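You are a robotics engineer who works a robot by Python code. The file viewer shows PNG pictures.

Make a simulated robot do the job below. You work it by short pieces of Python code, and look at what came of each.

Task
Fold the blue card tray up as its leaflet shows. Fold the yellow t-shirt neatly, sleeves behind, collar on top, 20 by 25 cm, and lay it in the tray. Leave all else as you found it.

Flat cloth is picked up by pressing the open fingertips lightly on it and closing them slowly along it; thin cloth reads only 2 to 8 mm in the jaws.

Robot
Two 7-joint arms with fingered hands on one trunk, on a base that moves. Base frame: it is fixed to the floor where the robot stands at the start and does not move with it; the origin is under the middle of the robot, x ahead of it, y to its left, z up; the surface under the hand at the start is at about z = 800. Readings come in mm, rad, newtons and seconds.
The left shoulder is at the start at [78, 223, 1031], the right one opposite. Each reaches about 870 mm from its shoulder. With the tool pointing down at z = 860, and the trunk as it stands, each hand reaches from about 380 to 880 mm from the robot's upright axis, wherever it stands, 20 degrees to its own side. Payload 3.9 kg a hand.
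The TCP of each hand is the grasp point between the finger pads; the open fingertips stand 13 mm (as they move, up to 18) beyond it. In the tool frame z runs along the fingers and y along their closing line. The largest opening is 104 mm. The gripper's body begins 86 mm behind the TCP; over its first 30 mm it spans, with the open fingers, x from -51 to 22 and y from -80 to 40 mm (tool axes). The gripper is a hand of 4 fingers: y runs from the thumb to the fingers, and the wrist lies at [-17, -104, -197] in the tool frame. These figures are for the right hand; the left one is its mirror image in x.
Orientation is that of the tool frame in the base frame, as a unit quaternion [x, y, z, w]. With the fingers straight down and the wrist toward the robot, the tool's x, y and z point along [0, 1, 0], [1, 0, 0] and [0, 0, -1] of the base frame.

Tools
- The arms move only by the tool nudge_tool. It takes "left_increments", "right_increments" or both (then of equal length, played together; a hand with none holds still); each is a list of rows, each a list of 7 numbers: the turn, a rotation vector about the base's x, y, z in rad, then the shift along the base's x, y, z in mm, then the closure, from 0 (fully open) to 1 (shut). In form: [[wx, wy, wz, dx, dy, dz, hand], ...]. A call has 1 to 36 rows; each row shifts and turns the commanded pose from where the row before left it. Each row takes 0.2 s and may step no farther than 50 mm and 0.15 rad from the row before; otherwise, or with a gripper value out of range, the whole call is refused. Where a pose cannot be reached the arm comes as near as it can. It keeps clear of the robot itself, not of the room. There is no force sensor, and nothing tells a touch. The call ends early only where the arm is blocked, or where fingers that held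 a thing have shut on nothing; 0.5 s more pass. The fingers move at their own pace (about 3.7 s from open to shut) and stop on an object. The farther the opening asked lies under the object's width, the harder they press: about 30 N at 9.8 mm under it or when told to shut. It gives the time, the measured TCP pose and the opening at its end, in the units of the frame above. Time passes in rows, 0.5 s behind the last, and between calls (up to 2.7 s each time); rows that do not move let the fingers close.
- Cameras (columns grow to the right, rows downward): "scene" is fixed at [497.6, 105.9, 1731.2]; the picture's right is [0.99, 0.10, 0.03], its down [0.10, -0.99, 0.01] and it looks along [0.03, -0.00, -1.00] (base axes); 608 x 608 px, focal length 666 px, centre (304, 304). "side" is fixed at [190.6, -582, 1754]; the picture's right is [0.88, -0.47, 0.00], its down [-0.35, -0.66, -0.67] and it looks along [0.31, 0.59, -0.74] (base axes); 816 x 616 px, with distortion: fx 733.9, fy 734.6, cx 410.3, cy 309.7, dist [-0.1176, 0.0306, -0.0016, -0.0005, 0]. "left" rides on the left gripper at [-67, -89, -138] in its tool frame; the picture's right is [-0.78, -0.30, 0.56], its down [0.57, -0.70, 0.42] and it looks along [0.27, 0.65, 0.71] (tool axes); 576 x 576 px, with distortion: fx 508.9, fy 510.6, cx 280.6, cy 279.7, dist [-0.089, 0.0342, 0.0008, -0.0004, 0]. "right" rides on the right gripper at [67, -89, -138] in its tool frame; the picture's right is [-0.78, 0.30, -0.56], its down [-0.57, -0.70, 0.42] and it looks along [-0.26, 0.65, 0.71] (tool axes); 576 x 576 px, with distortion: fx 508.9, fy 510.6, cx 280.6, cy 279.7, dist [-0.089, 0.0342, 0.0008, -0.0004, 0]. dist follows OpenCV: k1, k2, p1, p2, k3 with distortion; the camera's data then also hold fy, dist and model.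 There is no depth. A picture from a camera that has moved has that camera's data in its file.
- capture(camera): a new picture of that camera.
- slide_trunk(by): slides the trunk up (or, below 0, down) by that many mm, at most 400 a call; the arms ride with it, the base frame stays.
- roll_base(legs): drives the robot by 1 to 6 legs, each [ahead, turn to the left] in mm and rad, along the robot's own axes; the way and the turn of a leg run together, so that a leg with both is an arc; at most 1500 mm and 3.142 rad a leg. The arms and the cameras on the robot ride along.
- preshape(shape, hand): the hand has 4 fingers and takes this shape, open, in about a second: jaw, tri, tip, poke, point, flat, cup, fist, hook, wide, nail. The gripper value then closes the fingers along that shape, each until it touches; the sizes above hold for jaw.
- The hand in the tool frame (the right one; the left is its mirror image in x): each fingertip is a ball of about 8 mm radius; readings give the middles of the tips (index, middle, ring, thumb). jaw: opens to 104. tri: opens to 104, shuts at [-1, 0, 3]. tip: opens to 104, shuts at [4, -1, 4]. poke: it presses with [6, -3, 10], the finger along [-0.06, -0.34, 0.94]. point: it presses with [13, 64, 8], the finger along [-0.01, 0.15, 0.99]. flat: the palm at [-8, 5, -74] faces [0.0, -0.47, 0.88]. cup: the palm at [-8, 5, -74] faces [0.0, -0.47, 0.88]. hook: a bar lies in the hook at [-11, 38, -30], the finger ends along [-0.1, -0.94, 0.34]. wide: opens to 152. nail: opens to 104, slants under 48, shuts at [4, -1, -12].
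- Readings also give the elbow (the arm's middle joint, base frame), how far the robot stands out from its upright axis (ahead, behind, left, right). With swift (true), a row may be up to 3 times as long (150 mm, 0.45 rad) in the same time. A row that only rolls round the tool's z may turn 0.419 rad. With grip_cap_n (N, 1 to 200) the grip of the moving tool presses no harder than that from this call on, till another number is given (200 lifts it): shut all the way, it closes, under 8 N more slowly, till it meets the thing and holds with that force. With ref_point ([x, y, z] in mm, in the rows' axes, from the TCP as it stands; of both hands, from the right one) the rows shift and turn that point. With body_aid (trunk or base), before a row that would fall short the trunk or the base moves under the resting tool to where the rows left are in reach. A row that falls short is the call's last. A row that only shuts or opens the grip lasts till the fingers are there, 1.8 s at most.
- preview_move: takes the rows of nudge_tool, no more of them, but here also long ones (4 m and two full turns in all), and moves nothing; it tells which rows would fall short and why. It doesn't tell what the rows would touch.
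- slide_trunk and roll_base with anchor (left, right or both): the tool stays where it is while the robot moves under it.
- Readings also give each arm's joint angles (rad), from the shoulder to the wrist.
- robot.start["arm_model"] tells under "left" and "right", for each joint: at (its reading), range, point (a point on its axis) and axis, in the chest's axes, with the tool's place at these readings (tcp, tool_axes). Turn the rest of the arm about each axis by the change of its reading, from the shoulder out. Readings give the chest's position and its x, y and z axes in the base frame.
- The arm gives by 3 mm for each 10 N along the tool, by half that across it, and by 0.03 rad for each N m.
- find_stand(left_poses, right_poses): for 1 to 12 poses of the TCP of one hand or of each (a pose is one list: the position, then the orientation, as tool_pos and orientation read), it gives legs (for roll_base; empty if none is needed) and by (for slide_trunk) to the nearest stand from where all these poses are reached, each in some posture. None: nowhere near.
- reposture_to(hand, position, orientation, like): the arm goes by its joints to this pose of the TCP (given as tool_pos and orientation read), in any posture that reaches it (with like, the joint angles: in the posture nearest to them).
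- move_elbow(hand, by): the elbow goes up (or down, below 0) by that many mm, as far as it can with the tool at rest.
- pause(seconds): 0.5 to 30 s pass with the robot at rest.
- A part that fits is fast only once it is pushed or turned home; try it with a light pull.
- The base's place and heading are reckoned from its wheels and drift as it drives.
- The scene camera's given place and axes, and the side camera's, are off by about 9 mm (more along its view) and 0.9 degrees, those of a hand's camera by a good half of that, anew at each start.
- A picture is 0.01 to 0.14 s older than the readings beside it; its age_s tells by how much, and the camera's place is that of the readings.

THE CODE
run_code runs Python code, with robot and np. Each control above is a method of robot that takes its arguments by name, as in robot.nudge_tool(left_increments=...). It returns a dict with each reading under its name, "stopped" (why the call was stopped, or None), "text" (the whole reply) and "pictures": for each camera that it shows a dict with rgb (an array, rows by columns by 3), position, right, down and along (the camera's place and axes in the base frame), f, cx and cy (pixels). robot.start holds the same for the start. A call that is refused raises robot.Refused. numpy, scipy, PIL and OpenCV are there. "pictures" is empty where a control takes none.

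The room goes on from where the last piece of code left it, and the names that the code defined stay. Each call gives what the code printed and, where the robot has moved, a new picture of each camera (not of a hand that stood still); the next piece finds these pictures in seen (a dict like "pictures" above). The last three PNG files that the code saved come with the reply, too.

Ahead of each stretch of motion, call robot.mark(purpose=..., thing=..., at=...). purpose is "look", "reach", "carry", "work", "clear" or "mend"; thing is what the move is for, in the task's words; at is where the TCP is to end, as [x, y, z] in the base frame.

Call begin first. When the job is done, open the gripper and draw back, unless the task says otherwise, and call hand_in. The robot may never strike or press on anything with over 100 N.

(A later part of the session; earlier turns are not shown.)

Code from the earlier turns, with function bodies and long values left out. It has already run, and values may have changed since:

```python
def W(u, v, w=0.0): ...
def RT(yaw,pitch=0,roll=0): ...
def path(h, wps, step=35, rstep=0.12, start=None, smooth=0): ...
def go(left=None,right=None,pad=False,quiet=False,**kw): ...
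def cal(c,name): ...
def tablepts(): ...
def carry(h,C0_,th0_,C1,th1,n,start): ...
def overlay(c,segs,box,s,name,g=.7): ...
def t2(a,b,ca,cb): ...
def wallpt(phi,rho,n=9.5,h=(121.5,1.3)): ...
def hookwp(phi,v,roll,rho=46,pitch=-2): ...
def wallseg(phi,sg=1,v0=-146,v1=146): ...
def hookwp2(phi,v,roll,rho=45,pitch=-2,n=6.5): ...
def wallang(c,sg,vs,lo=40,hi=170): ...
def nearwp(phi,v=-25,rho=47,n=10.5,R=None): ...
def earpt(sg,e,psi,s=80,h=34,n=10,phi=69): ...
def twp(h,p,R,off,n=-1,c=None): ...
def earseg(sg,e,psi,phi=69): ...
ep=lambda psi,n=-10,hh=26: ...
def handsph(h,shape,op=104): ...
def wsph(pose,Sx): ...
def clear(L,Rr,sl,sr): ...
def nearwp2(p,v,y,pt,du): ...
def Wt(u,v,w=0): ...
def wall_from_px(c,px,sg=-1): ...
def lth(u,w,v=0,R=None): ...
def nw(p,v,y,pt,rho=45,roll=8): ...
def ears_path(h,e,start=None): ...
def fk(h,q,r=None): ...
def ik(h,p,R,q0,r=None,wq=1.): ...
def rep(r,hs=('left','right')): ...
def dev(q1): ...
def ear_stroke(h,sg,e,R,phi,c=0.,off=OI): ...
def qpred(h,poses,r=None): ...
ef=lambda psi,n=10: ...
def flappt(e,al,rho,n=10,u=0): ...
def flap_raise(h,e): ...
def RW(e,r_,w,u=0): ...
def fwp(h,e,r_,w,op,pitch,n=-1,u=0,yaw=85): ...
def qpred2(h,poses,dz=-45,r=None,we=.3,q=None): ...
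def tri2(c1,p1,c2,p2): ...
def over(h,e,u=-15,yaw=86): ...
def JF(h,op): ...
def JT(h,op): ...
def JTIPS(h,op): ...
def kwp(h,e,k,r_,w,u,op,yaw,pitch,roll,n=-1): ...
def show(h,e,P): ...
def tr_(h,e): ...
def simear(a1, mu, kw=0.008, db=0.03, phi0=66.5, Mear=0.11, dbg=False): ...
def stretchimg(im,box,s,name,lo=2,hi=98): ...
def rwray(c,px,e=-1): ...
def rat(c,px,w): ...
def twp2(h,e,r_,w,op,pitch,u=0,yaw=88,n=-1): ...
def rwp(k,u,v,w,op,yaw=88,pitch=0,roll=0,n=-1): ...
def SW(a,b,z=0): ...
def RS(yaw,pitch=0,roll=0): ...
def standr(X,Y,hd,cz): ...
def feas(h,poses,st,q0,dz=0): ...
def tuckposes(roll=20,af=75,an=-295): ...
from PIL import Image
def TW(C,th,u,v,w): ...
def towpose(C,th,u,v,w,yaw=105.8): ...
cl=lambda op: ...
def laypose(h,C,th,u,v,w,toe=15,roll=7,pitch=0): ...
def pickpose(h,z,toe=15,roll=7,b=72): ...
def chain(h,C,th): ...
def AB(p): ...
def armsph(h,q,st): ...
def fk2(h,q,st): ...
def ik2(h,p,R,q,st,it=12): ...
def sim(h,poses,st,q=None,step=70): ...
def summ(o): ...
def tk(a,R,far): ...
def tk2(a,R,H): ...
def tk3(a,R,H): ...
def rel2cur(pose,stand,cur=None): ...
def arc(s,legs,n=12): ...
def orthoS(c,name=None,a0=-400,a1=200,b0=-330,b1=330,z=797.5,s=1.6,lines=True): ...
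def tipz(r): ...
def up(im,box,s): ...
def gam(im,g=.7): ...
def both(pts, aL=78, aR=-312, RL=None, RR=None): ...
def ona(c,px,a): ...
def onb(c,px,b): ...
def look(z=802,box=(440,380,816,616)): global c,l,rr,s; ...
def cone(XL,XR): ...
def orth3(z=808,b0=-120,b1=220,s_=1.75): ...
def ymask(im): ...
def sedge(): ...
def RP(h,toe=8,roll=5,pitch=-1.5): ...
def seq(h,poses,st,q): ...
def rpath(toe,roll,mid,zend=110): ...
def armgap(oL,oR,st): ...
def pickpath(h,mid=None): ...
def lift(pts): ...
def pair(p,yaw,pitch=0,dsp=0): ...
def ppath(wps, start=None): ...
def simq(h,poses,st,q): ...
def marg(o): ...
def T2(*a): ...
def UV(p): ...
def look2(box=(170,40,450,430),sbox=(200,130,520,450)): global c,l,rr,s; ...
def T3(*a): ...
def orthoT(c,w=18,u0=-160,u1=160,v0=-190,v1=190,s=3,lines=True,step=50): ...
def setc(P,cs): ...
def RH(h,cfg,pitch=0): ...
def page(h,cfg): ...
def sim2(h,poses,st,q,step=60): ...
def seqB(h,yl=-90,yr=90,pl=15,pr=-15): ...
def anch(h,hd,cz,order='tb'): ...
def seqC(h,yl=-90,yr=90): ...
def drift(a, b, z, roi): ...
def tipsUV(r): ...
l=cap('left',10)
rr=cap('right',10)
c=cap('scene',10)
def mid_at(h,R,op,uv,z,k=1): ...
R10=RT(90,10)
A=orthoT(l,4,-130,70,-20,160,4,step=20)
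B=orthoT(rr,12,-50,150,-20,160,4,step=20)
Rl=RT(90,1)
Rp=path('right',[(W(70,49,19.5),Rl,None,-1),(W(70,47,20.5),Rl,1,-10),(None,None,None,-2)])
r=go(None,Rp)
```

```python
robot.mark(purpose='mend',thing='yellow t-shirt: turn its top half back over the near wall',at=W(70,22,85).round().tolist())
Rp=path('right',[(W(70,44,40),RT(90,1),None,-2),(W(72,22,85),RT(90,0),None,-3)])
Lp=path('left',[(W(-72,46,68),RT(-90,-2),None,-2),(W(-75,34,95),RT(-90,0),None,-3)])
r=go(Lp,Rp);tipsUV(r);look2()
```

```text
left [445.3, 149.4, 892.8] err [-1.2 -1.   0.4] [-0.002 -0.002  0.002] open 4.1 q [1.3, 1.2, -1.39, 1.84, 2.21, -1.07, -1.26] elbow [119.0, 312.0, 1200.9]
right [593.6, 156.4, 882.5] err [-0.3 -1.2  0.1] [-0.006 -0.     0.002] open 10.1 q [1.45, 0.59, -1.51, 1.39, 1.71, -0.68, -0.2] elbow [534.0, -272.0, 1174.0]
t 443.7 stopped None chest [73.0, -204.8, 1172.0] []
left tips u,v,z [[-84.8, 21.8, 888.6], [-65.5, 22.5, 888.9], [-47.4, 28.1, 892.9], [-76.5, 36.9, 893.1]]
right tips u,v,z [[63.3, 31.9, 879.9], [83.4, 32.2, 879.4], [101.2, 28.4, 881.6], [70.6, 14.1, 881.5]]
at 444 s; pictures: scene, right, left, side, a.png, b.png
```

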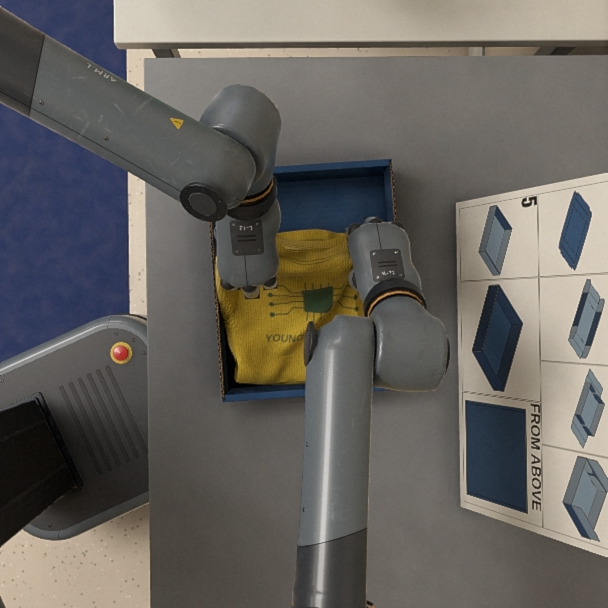

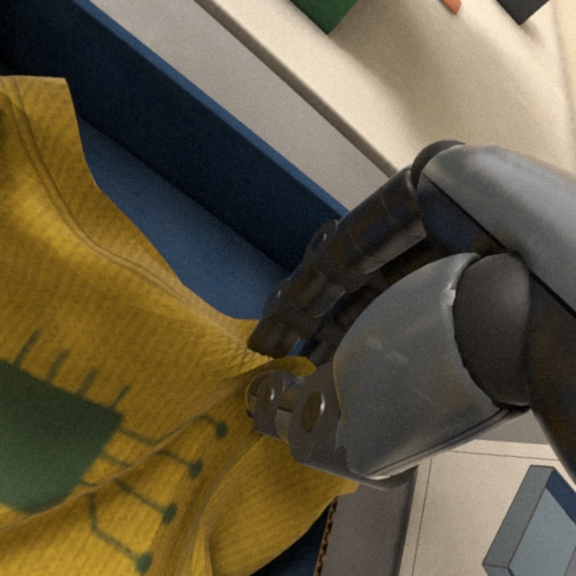

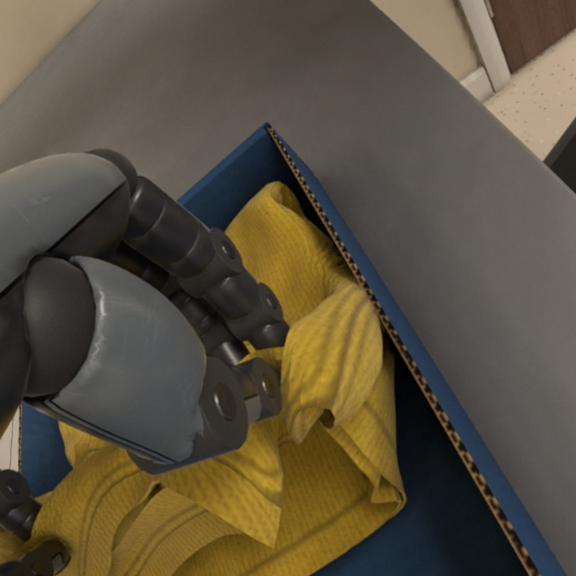

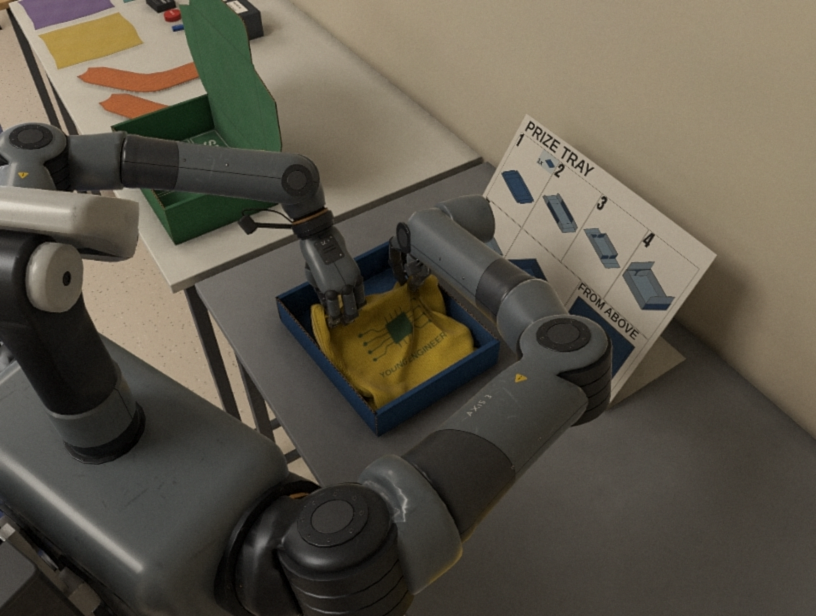

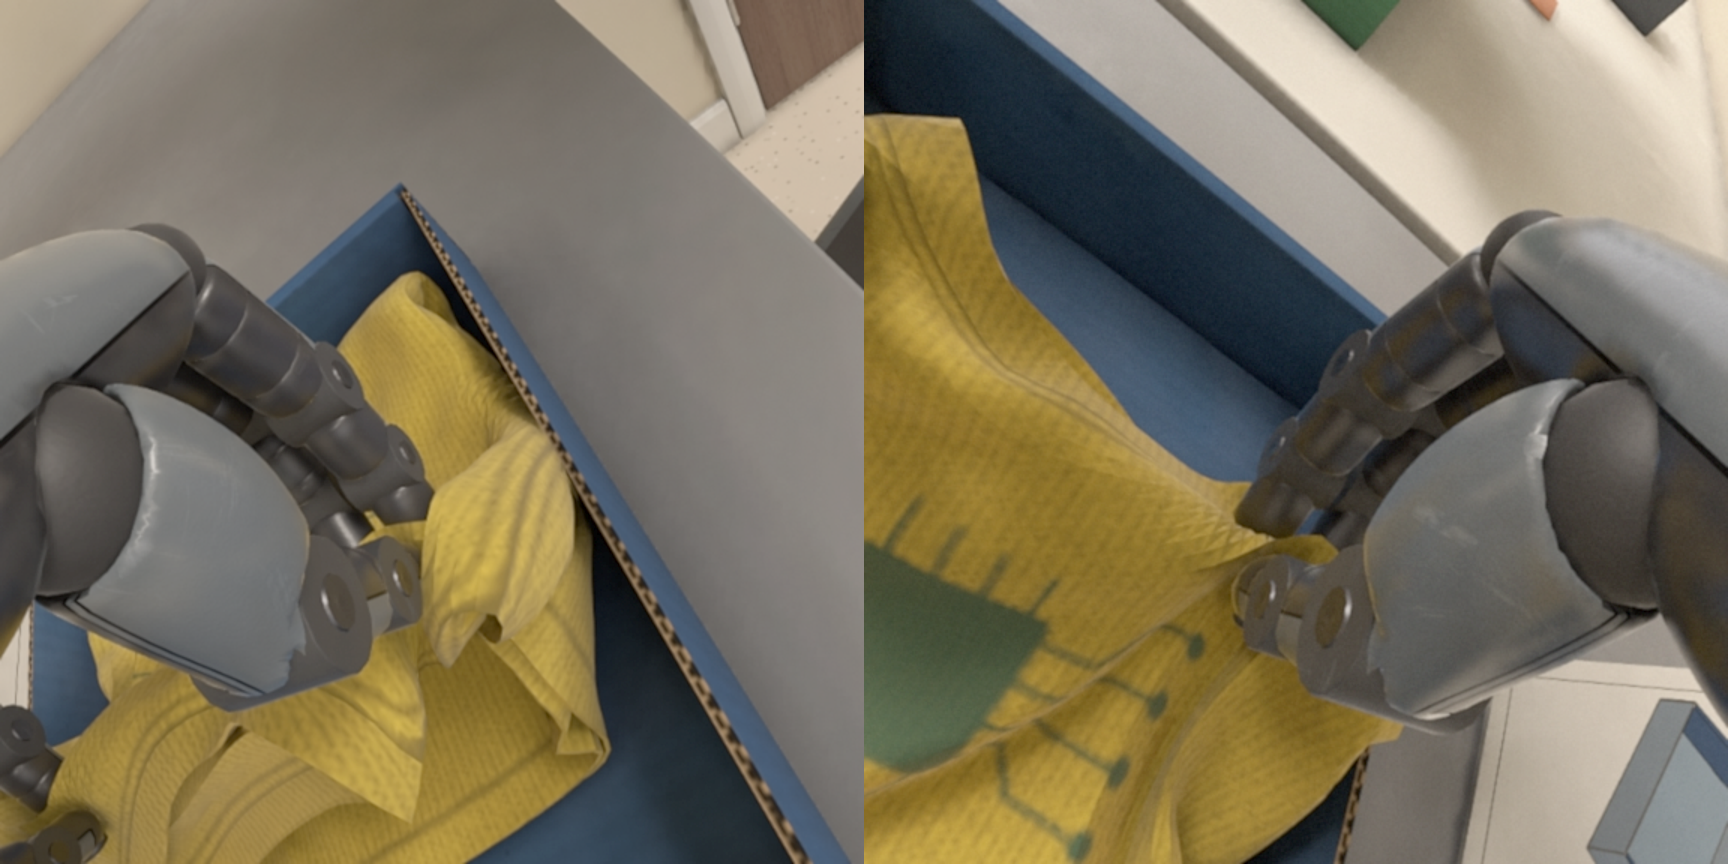

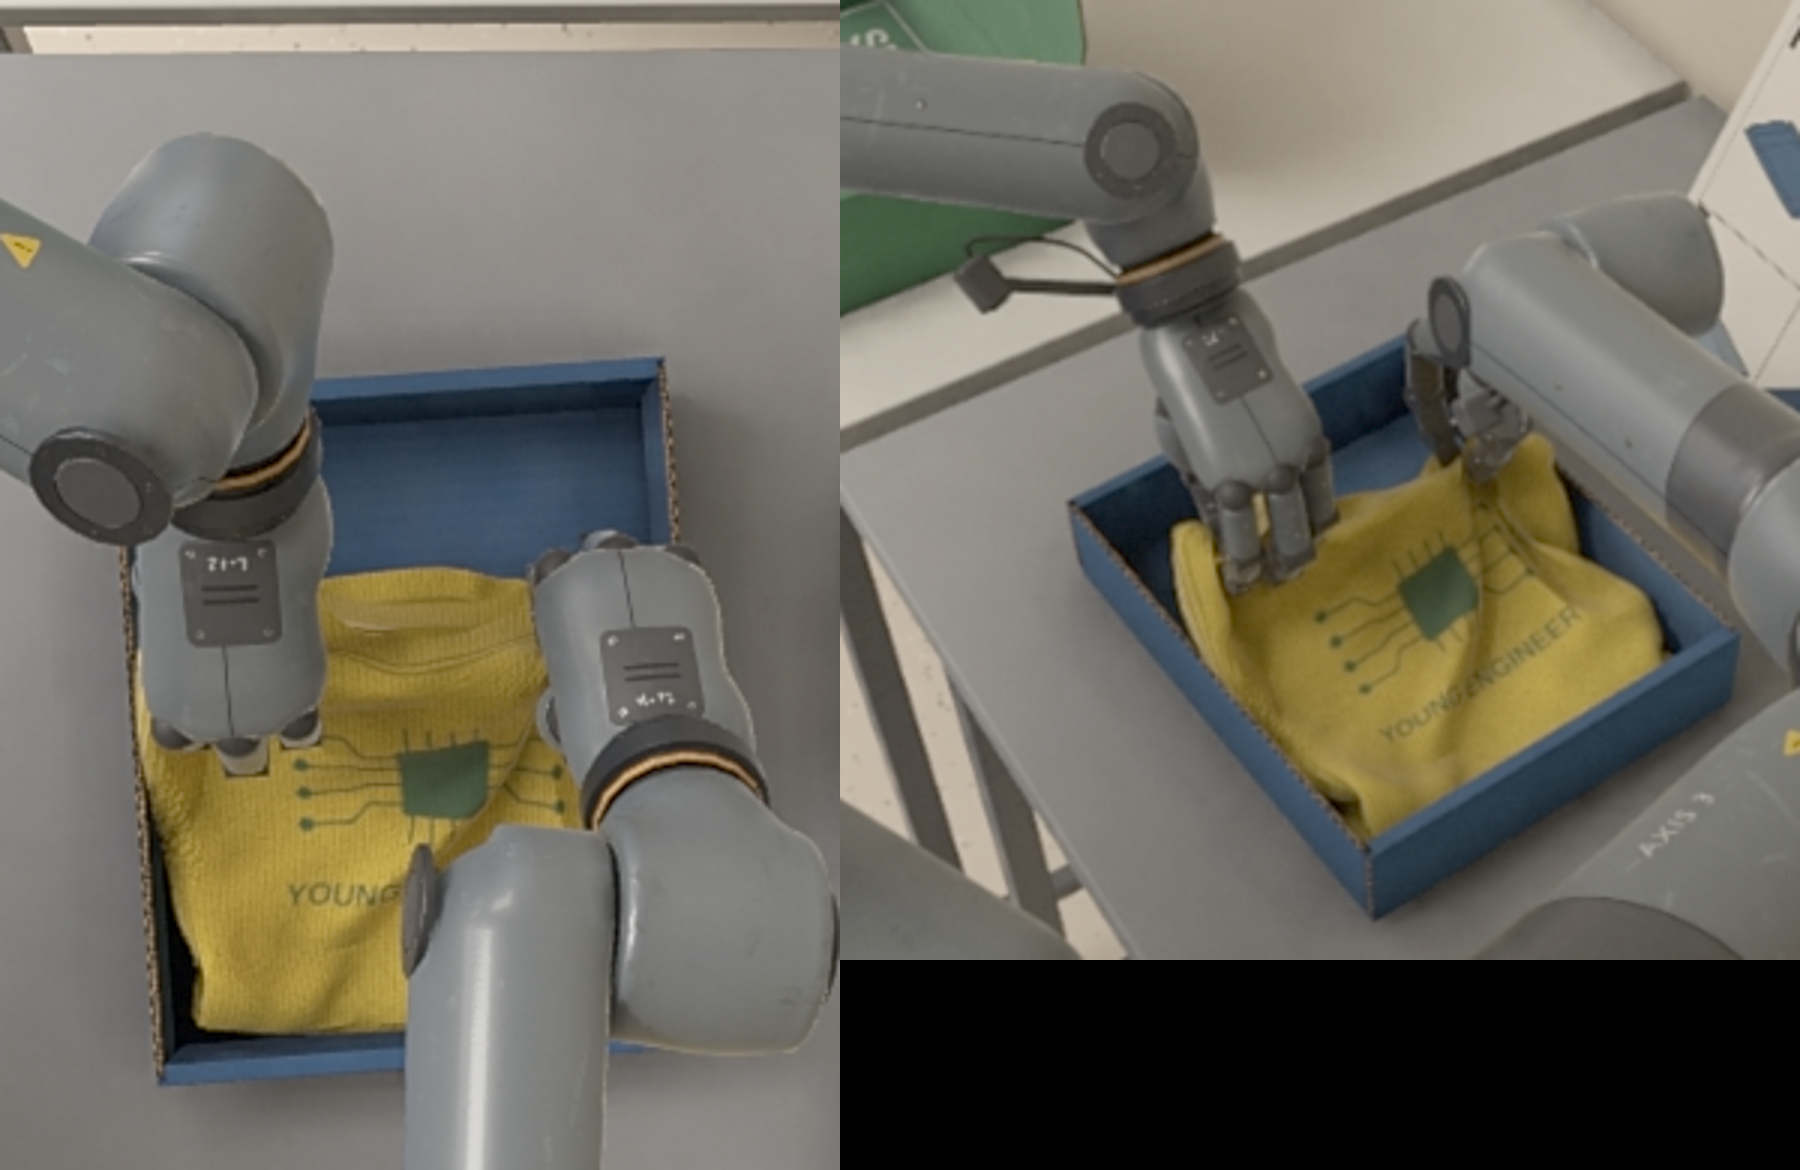

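```python
A=orthoT(l,4,-130,70,-20,160,4,step=20);B=orthoT(c,4,-100,100,-20,160,4,step=20)
Image.fromarray(gam(np.hstack([A,B]))).save('c.png')
Image.fromarray(gam(np.hstack([up(l['rgb'],(0,300,420,576),2.5),up(rr['rgb'],(100,300,420,576),2.5)]))).save('a.png')
```

```text
at 444 s; pictures: c.png, a.png
```

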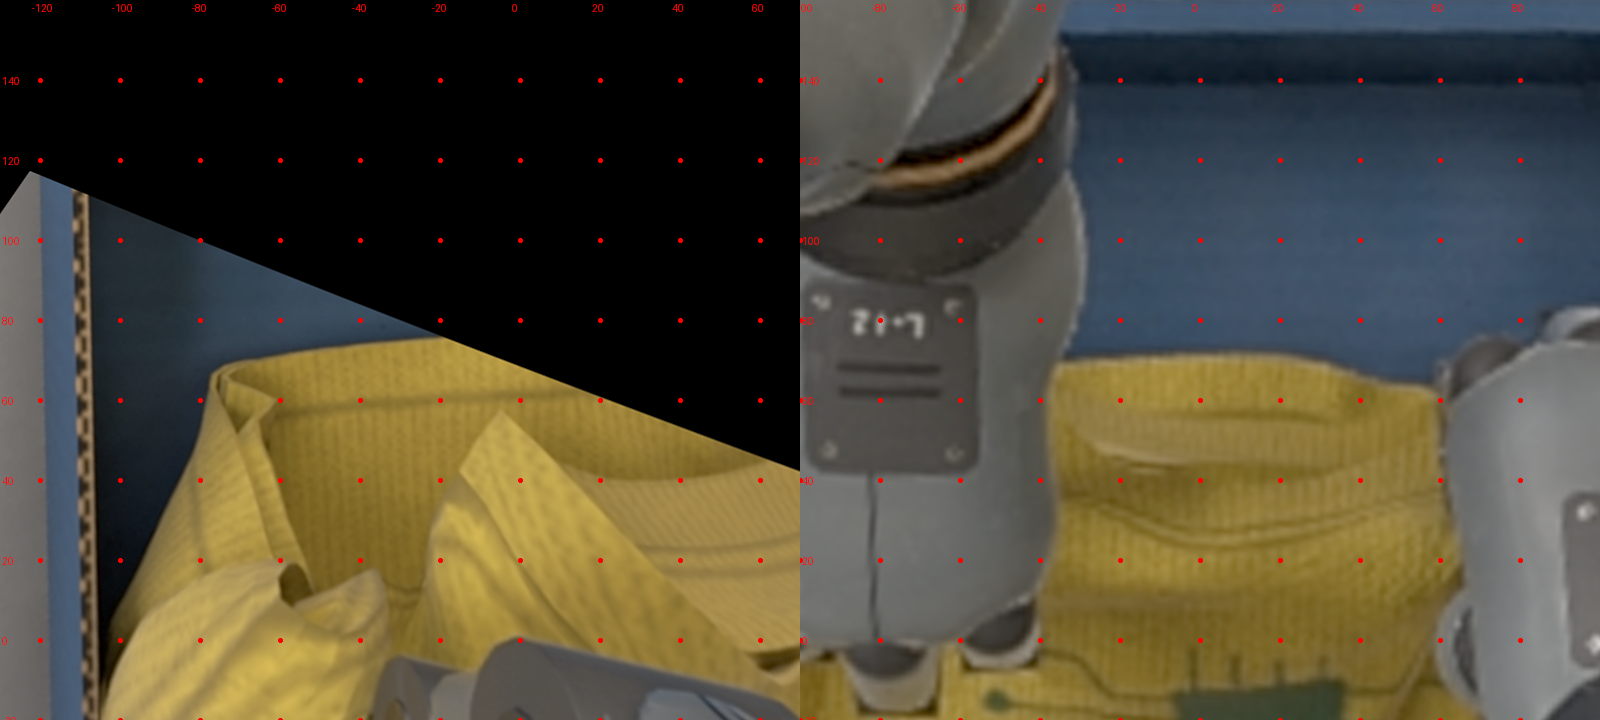

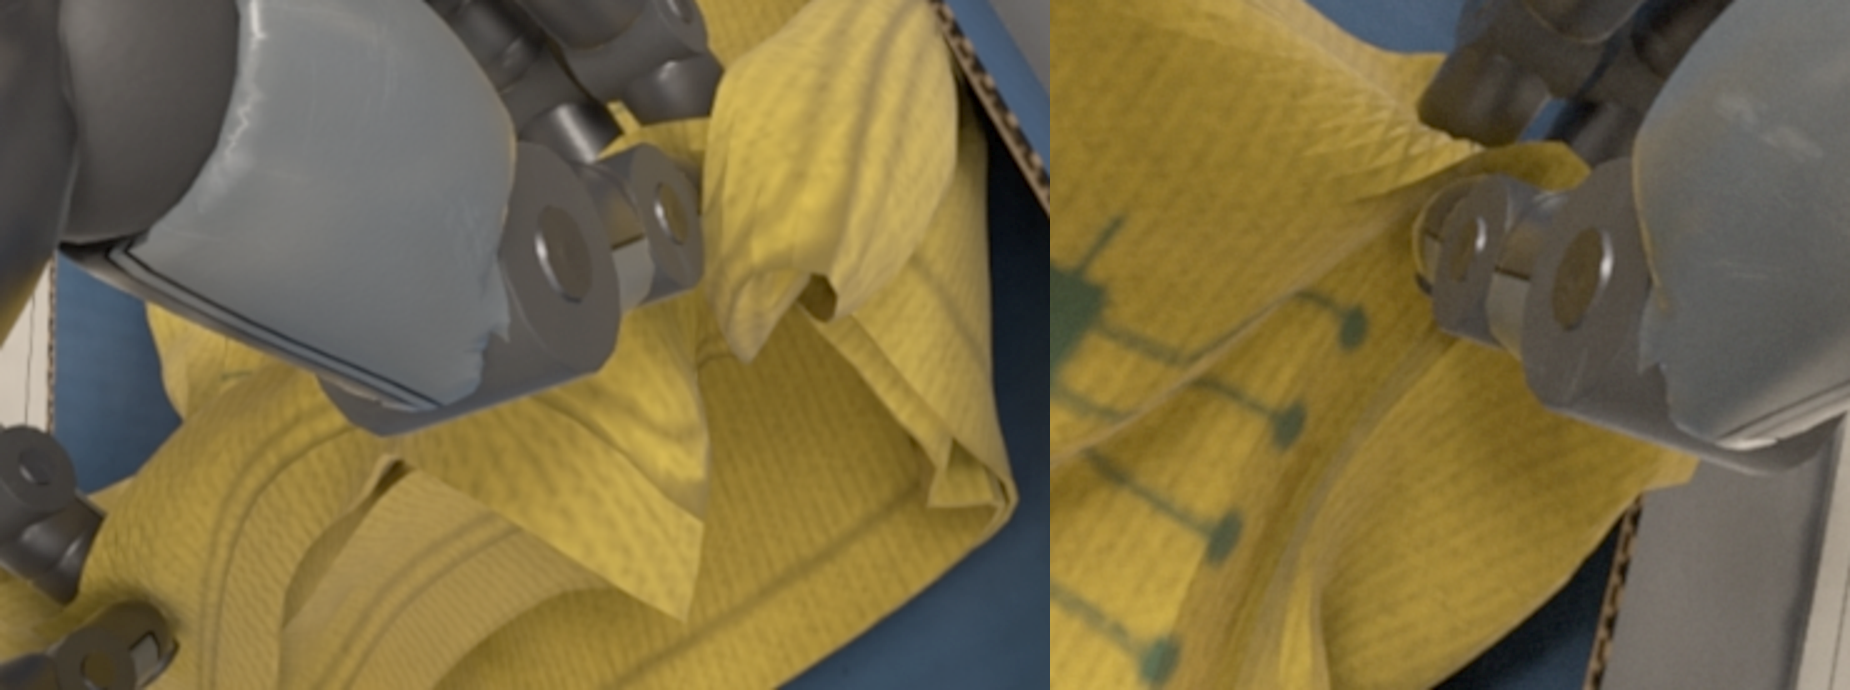

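```python
Rp=path('right',[(W(68,0,112),RT(90,-2),None,-3)])
r=go(None,Rp);look2()
A=orthoT(l,4,-130,70,-20,160,4,step=20);B=orthoT(c,4,-100,100,-20,160,4,step=20)
Image.fromarray(gam(np.hstack([A,B]))).save('c.png')
```

```text
right [592.8, 133.5, 908.9] err [ 0.  -1.8 -0.5] [-0.003 -0.002 -0.002] open 10.3 q [1.47, 0.72, -1.51, 1.54, 1.71, -0.64, -0.16] elbow [543.0, -304.9, 1193.1]
t 447.8 stopped None chest [73.0, -204.7, 1173.6] []
at 448 s; pictures: scene, right, side, a.png, b.png, c.png
```

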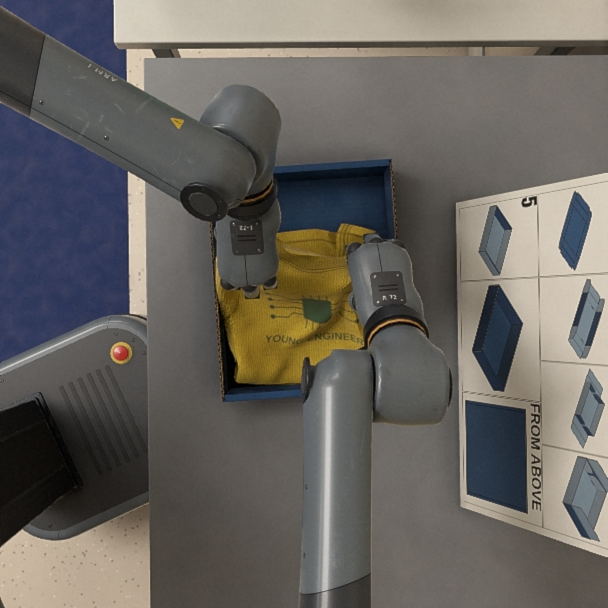

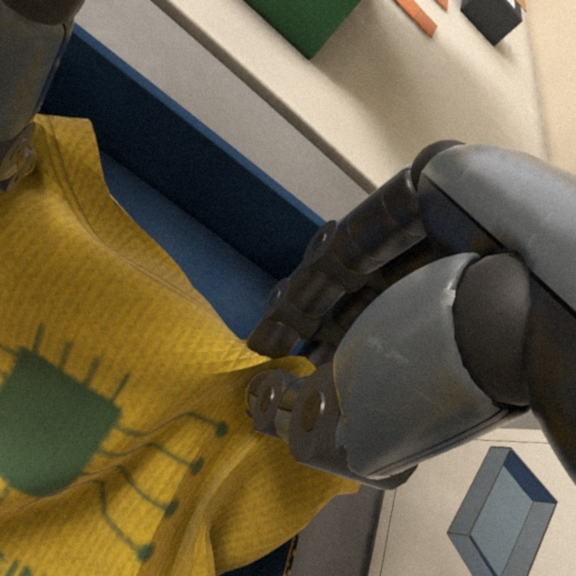

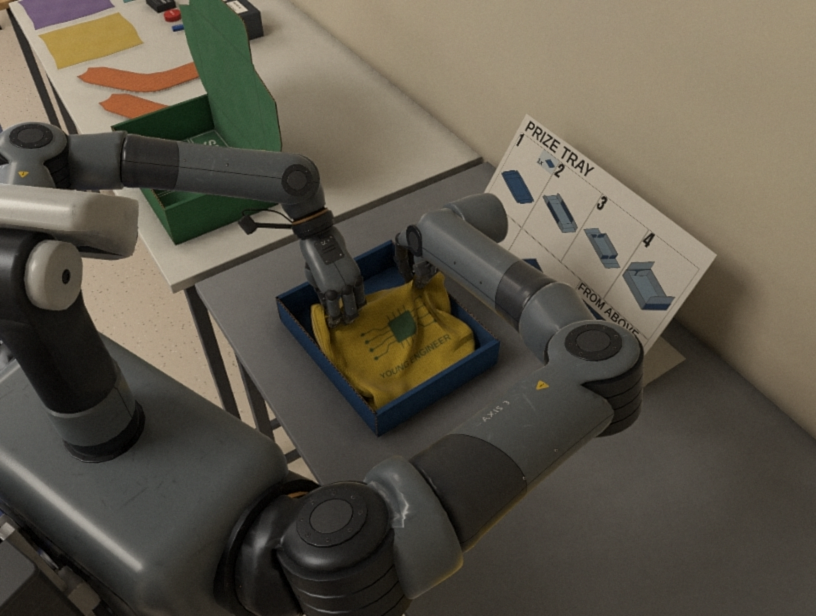

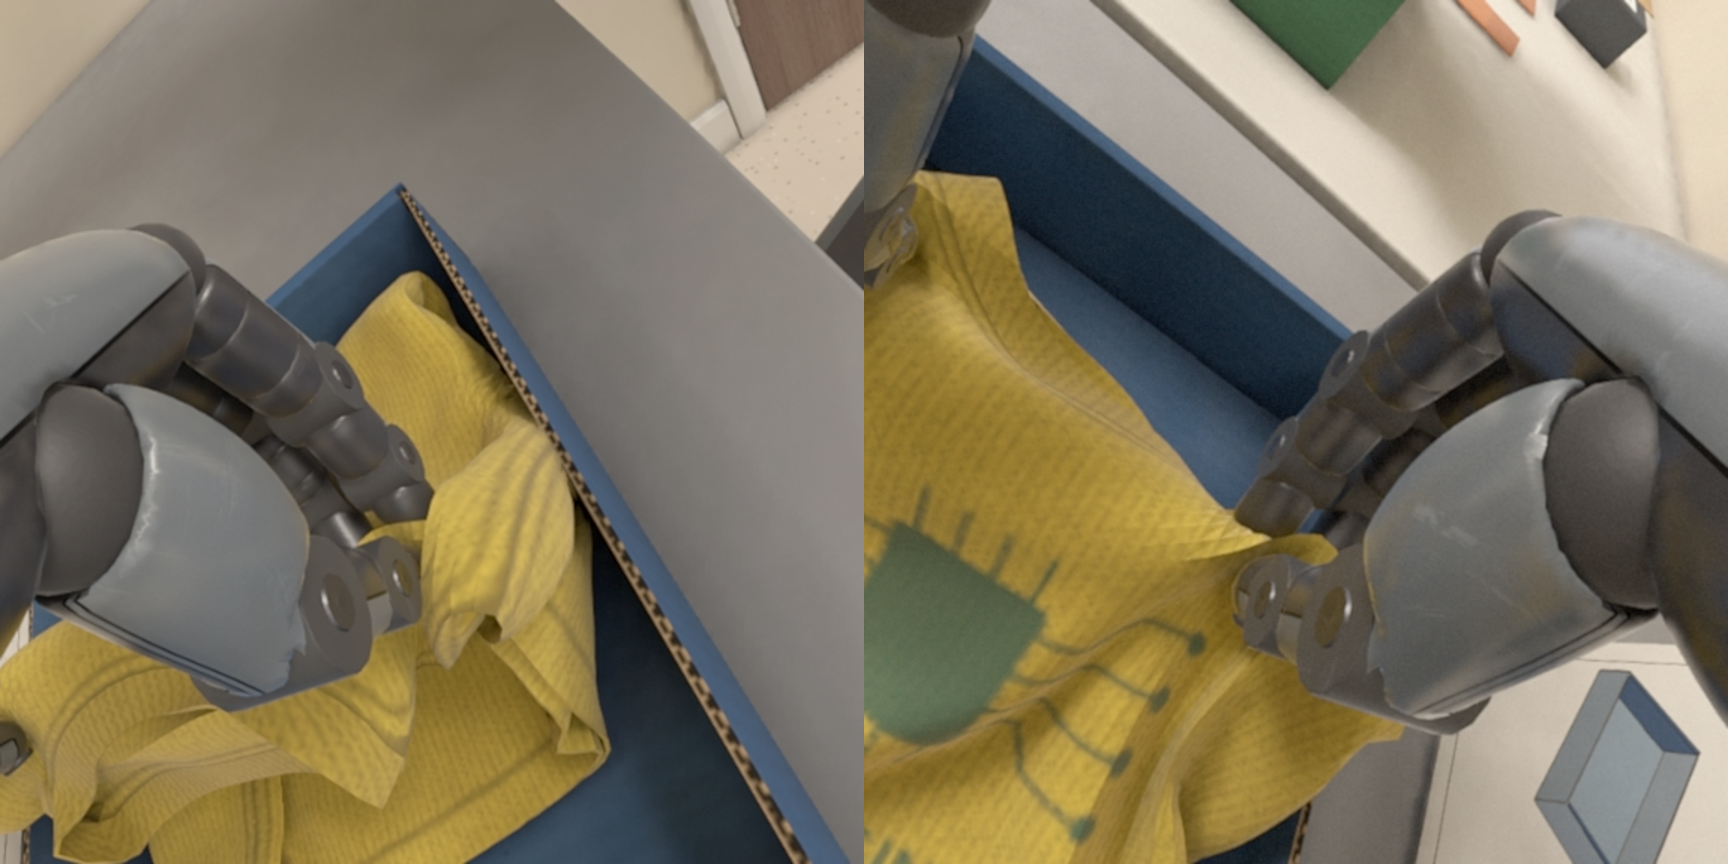

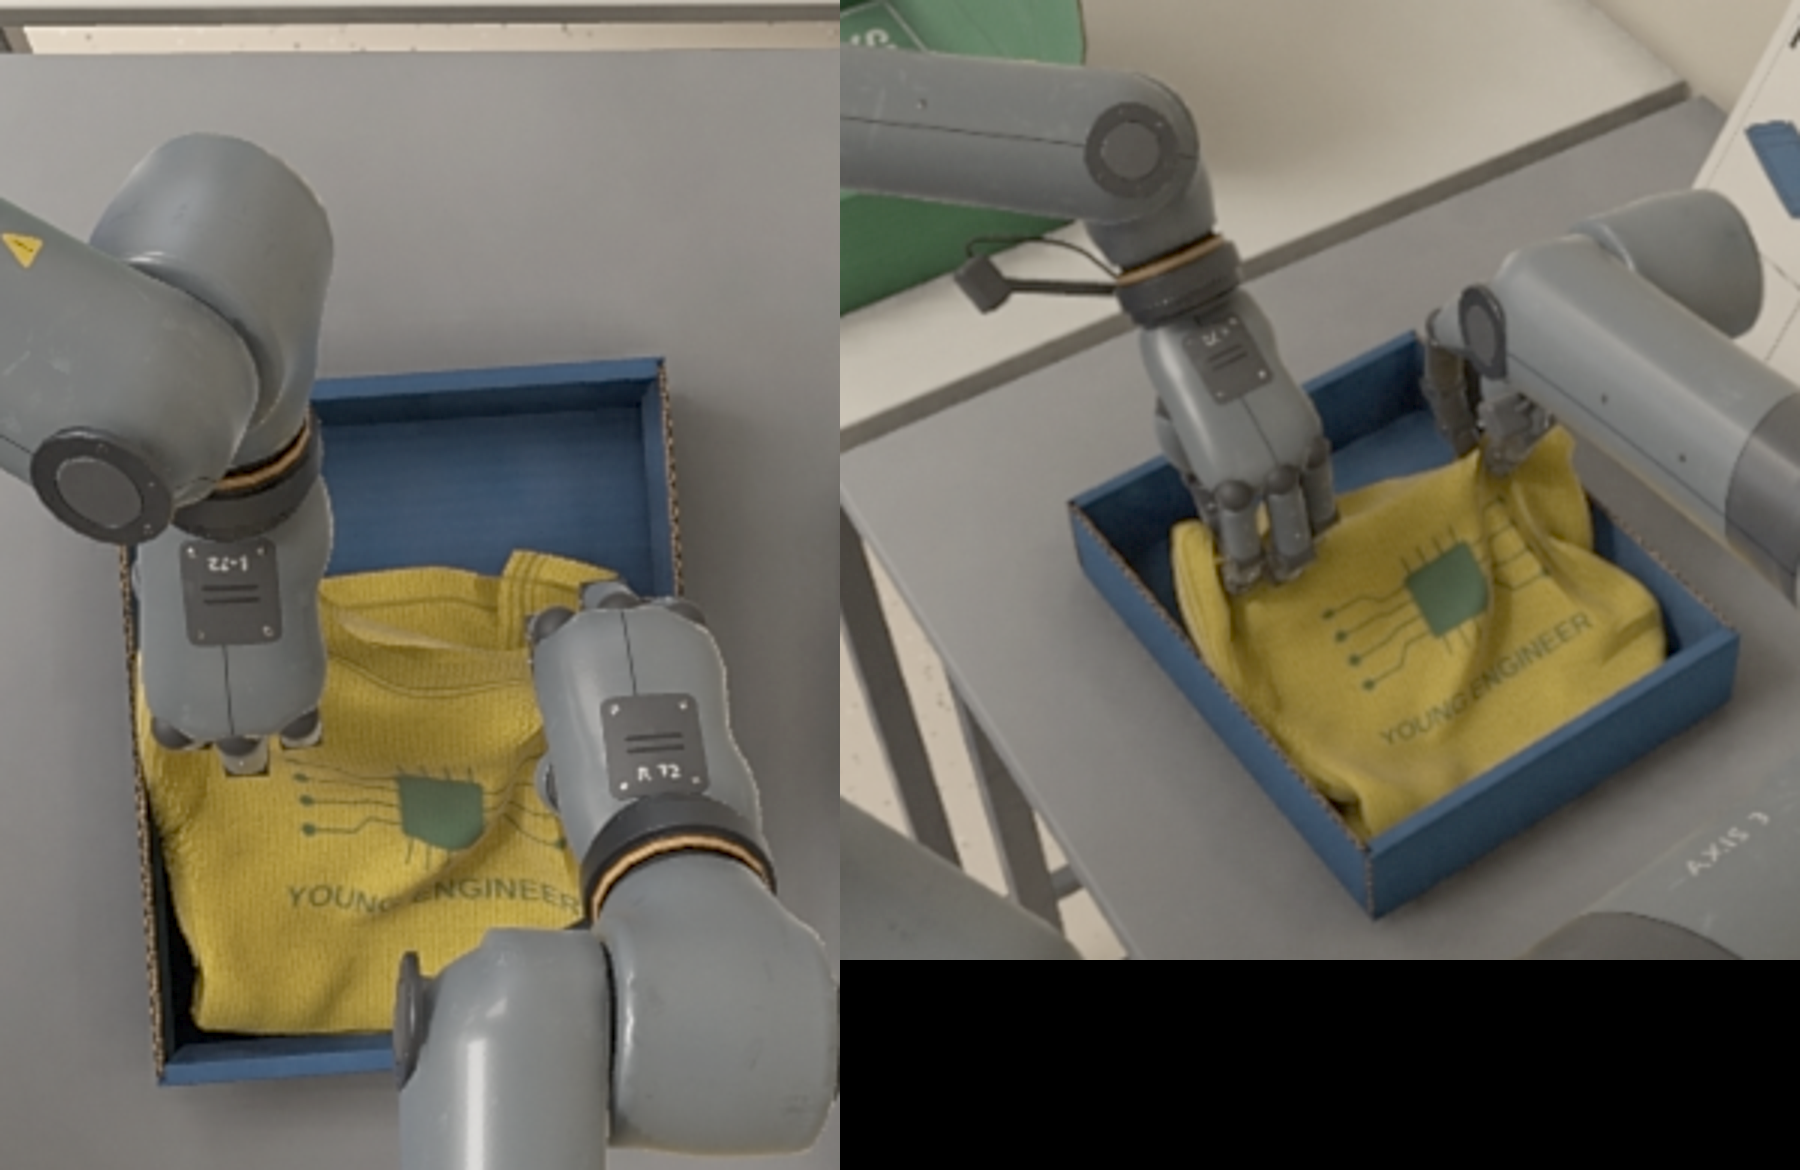

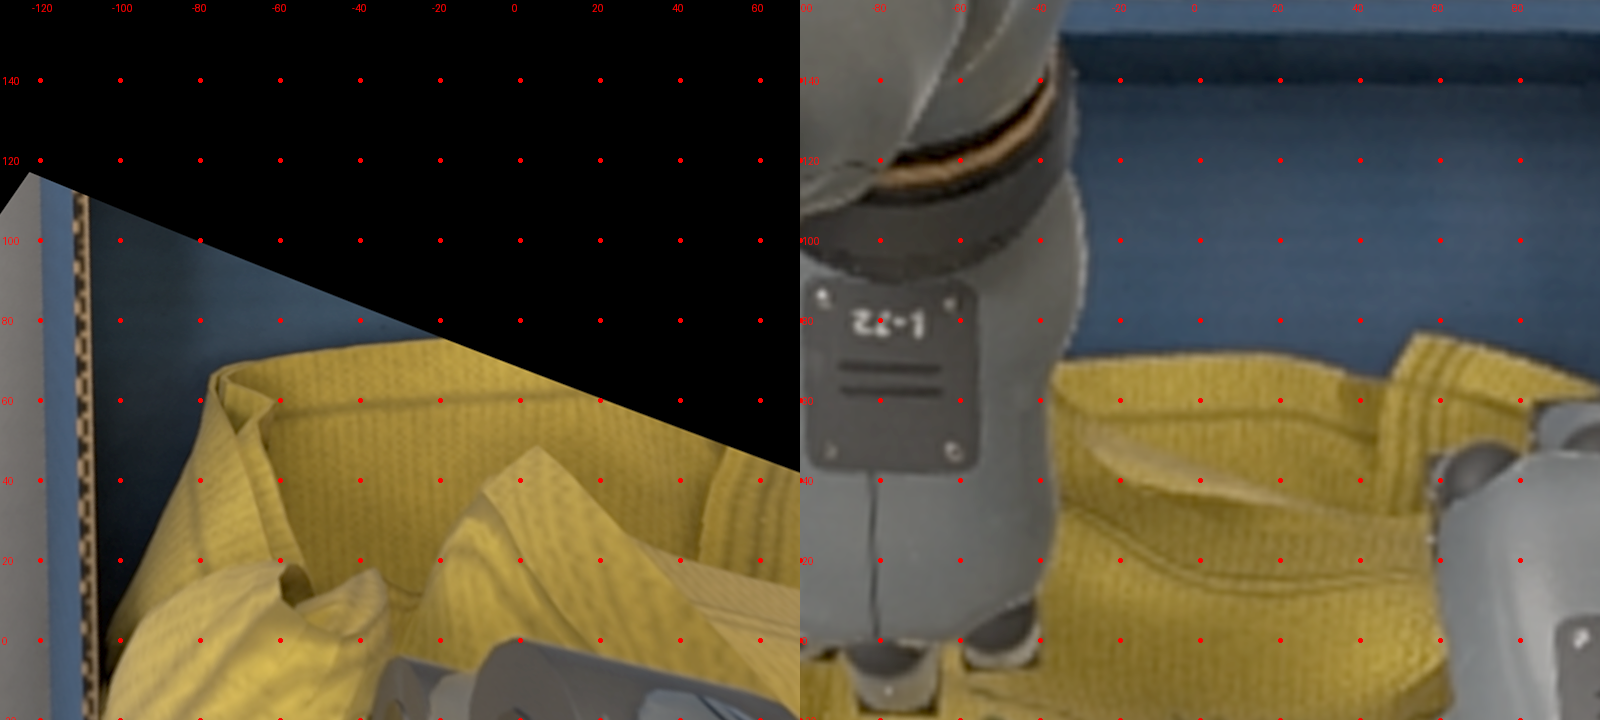

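```python
robot.mark(purpose='mend',thing='yellow t-shirt: free the hem flap from the left pinch',at=W(-77,40,36).round().tolist())
Lp=path('left',[(W(-78,52,62),RT(-90,-1),None,-2),(W(-78,61,34),RT(-90,-1),None,-2),(W(-77,60,23),None,None,-1),(W(-77,59,23),None,cl(12),-1),(W(-77,48,23),None,cl(42),-6),(W(-77,40,40),None,cl(40),-2)])
Rp=path('right',[(W(66,22,85),RT(90,0),None,-2),(W(65,32,62),RT(90,0),None,-2),(W(64,34,55),None,None,-1),(None,None,None,-9)])
print(len(Lp),len(Rp))
r=go(Lp,Rp);tipsUV(r);look2()
A=orthoT(l,12,-130,70,-40,140,4,step=20);B=orthoT(c,12,-130,70,-40,140,4,step=20)
Image.fromarray(gam(np.hstack([A,B]))).save('c.png')
```

```text
14 14
left [442.3, 155.2, 837.6] err [-1.5 -0.9  0.2] [ 0.001 -0.001  0.002] open 41.9 q [1.22, 1.15, -1.42, 1.77, 2.19, -1.01, -1.35] elbow [126.0, 310.2, 1174.1]
right [584.4, 167.9, 851.5] err [ 0.  -0.6 -0.9] [0.002 0.    0.002] open 10.1 q [1.44, 0.52, -1.56, 1.34, 1.7, -0.61, -0.19] elbow [529.0, -257.1, 1161.0]
t 451.4 stopped None chest [73.0, -204.6, 1170.6] []
left tips u,v,z [[-87.5, 11.2, 835.3], [-67.4, 11.1, 835.8], [-46.5, 12.1, 838.6], [-78.2, 68.5, 834.1]]
right tips u,v,z [[55.6, 44.5, 849.0], [75.7, 44.9, 848.5], [93.5, 41.0, 850.7], [62.9, 27.4, 850.6]]
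at 451 s; pictures: scene, right, left, side, a.png, b.png, c.png
```

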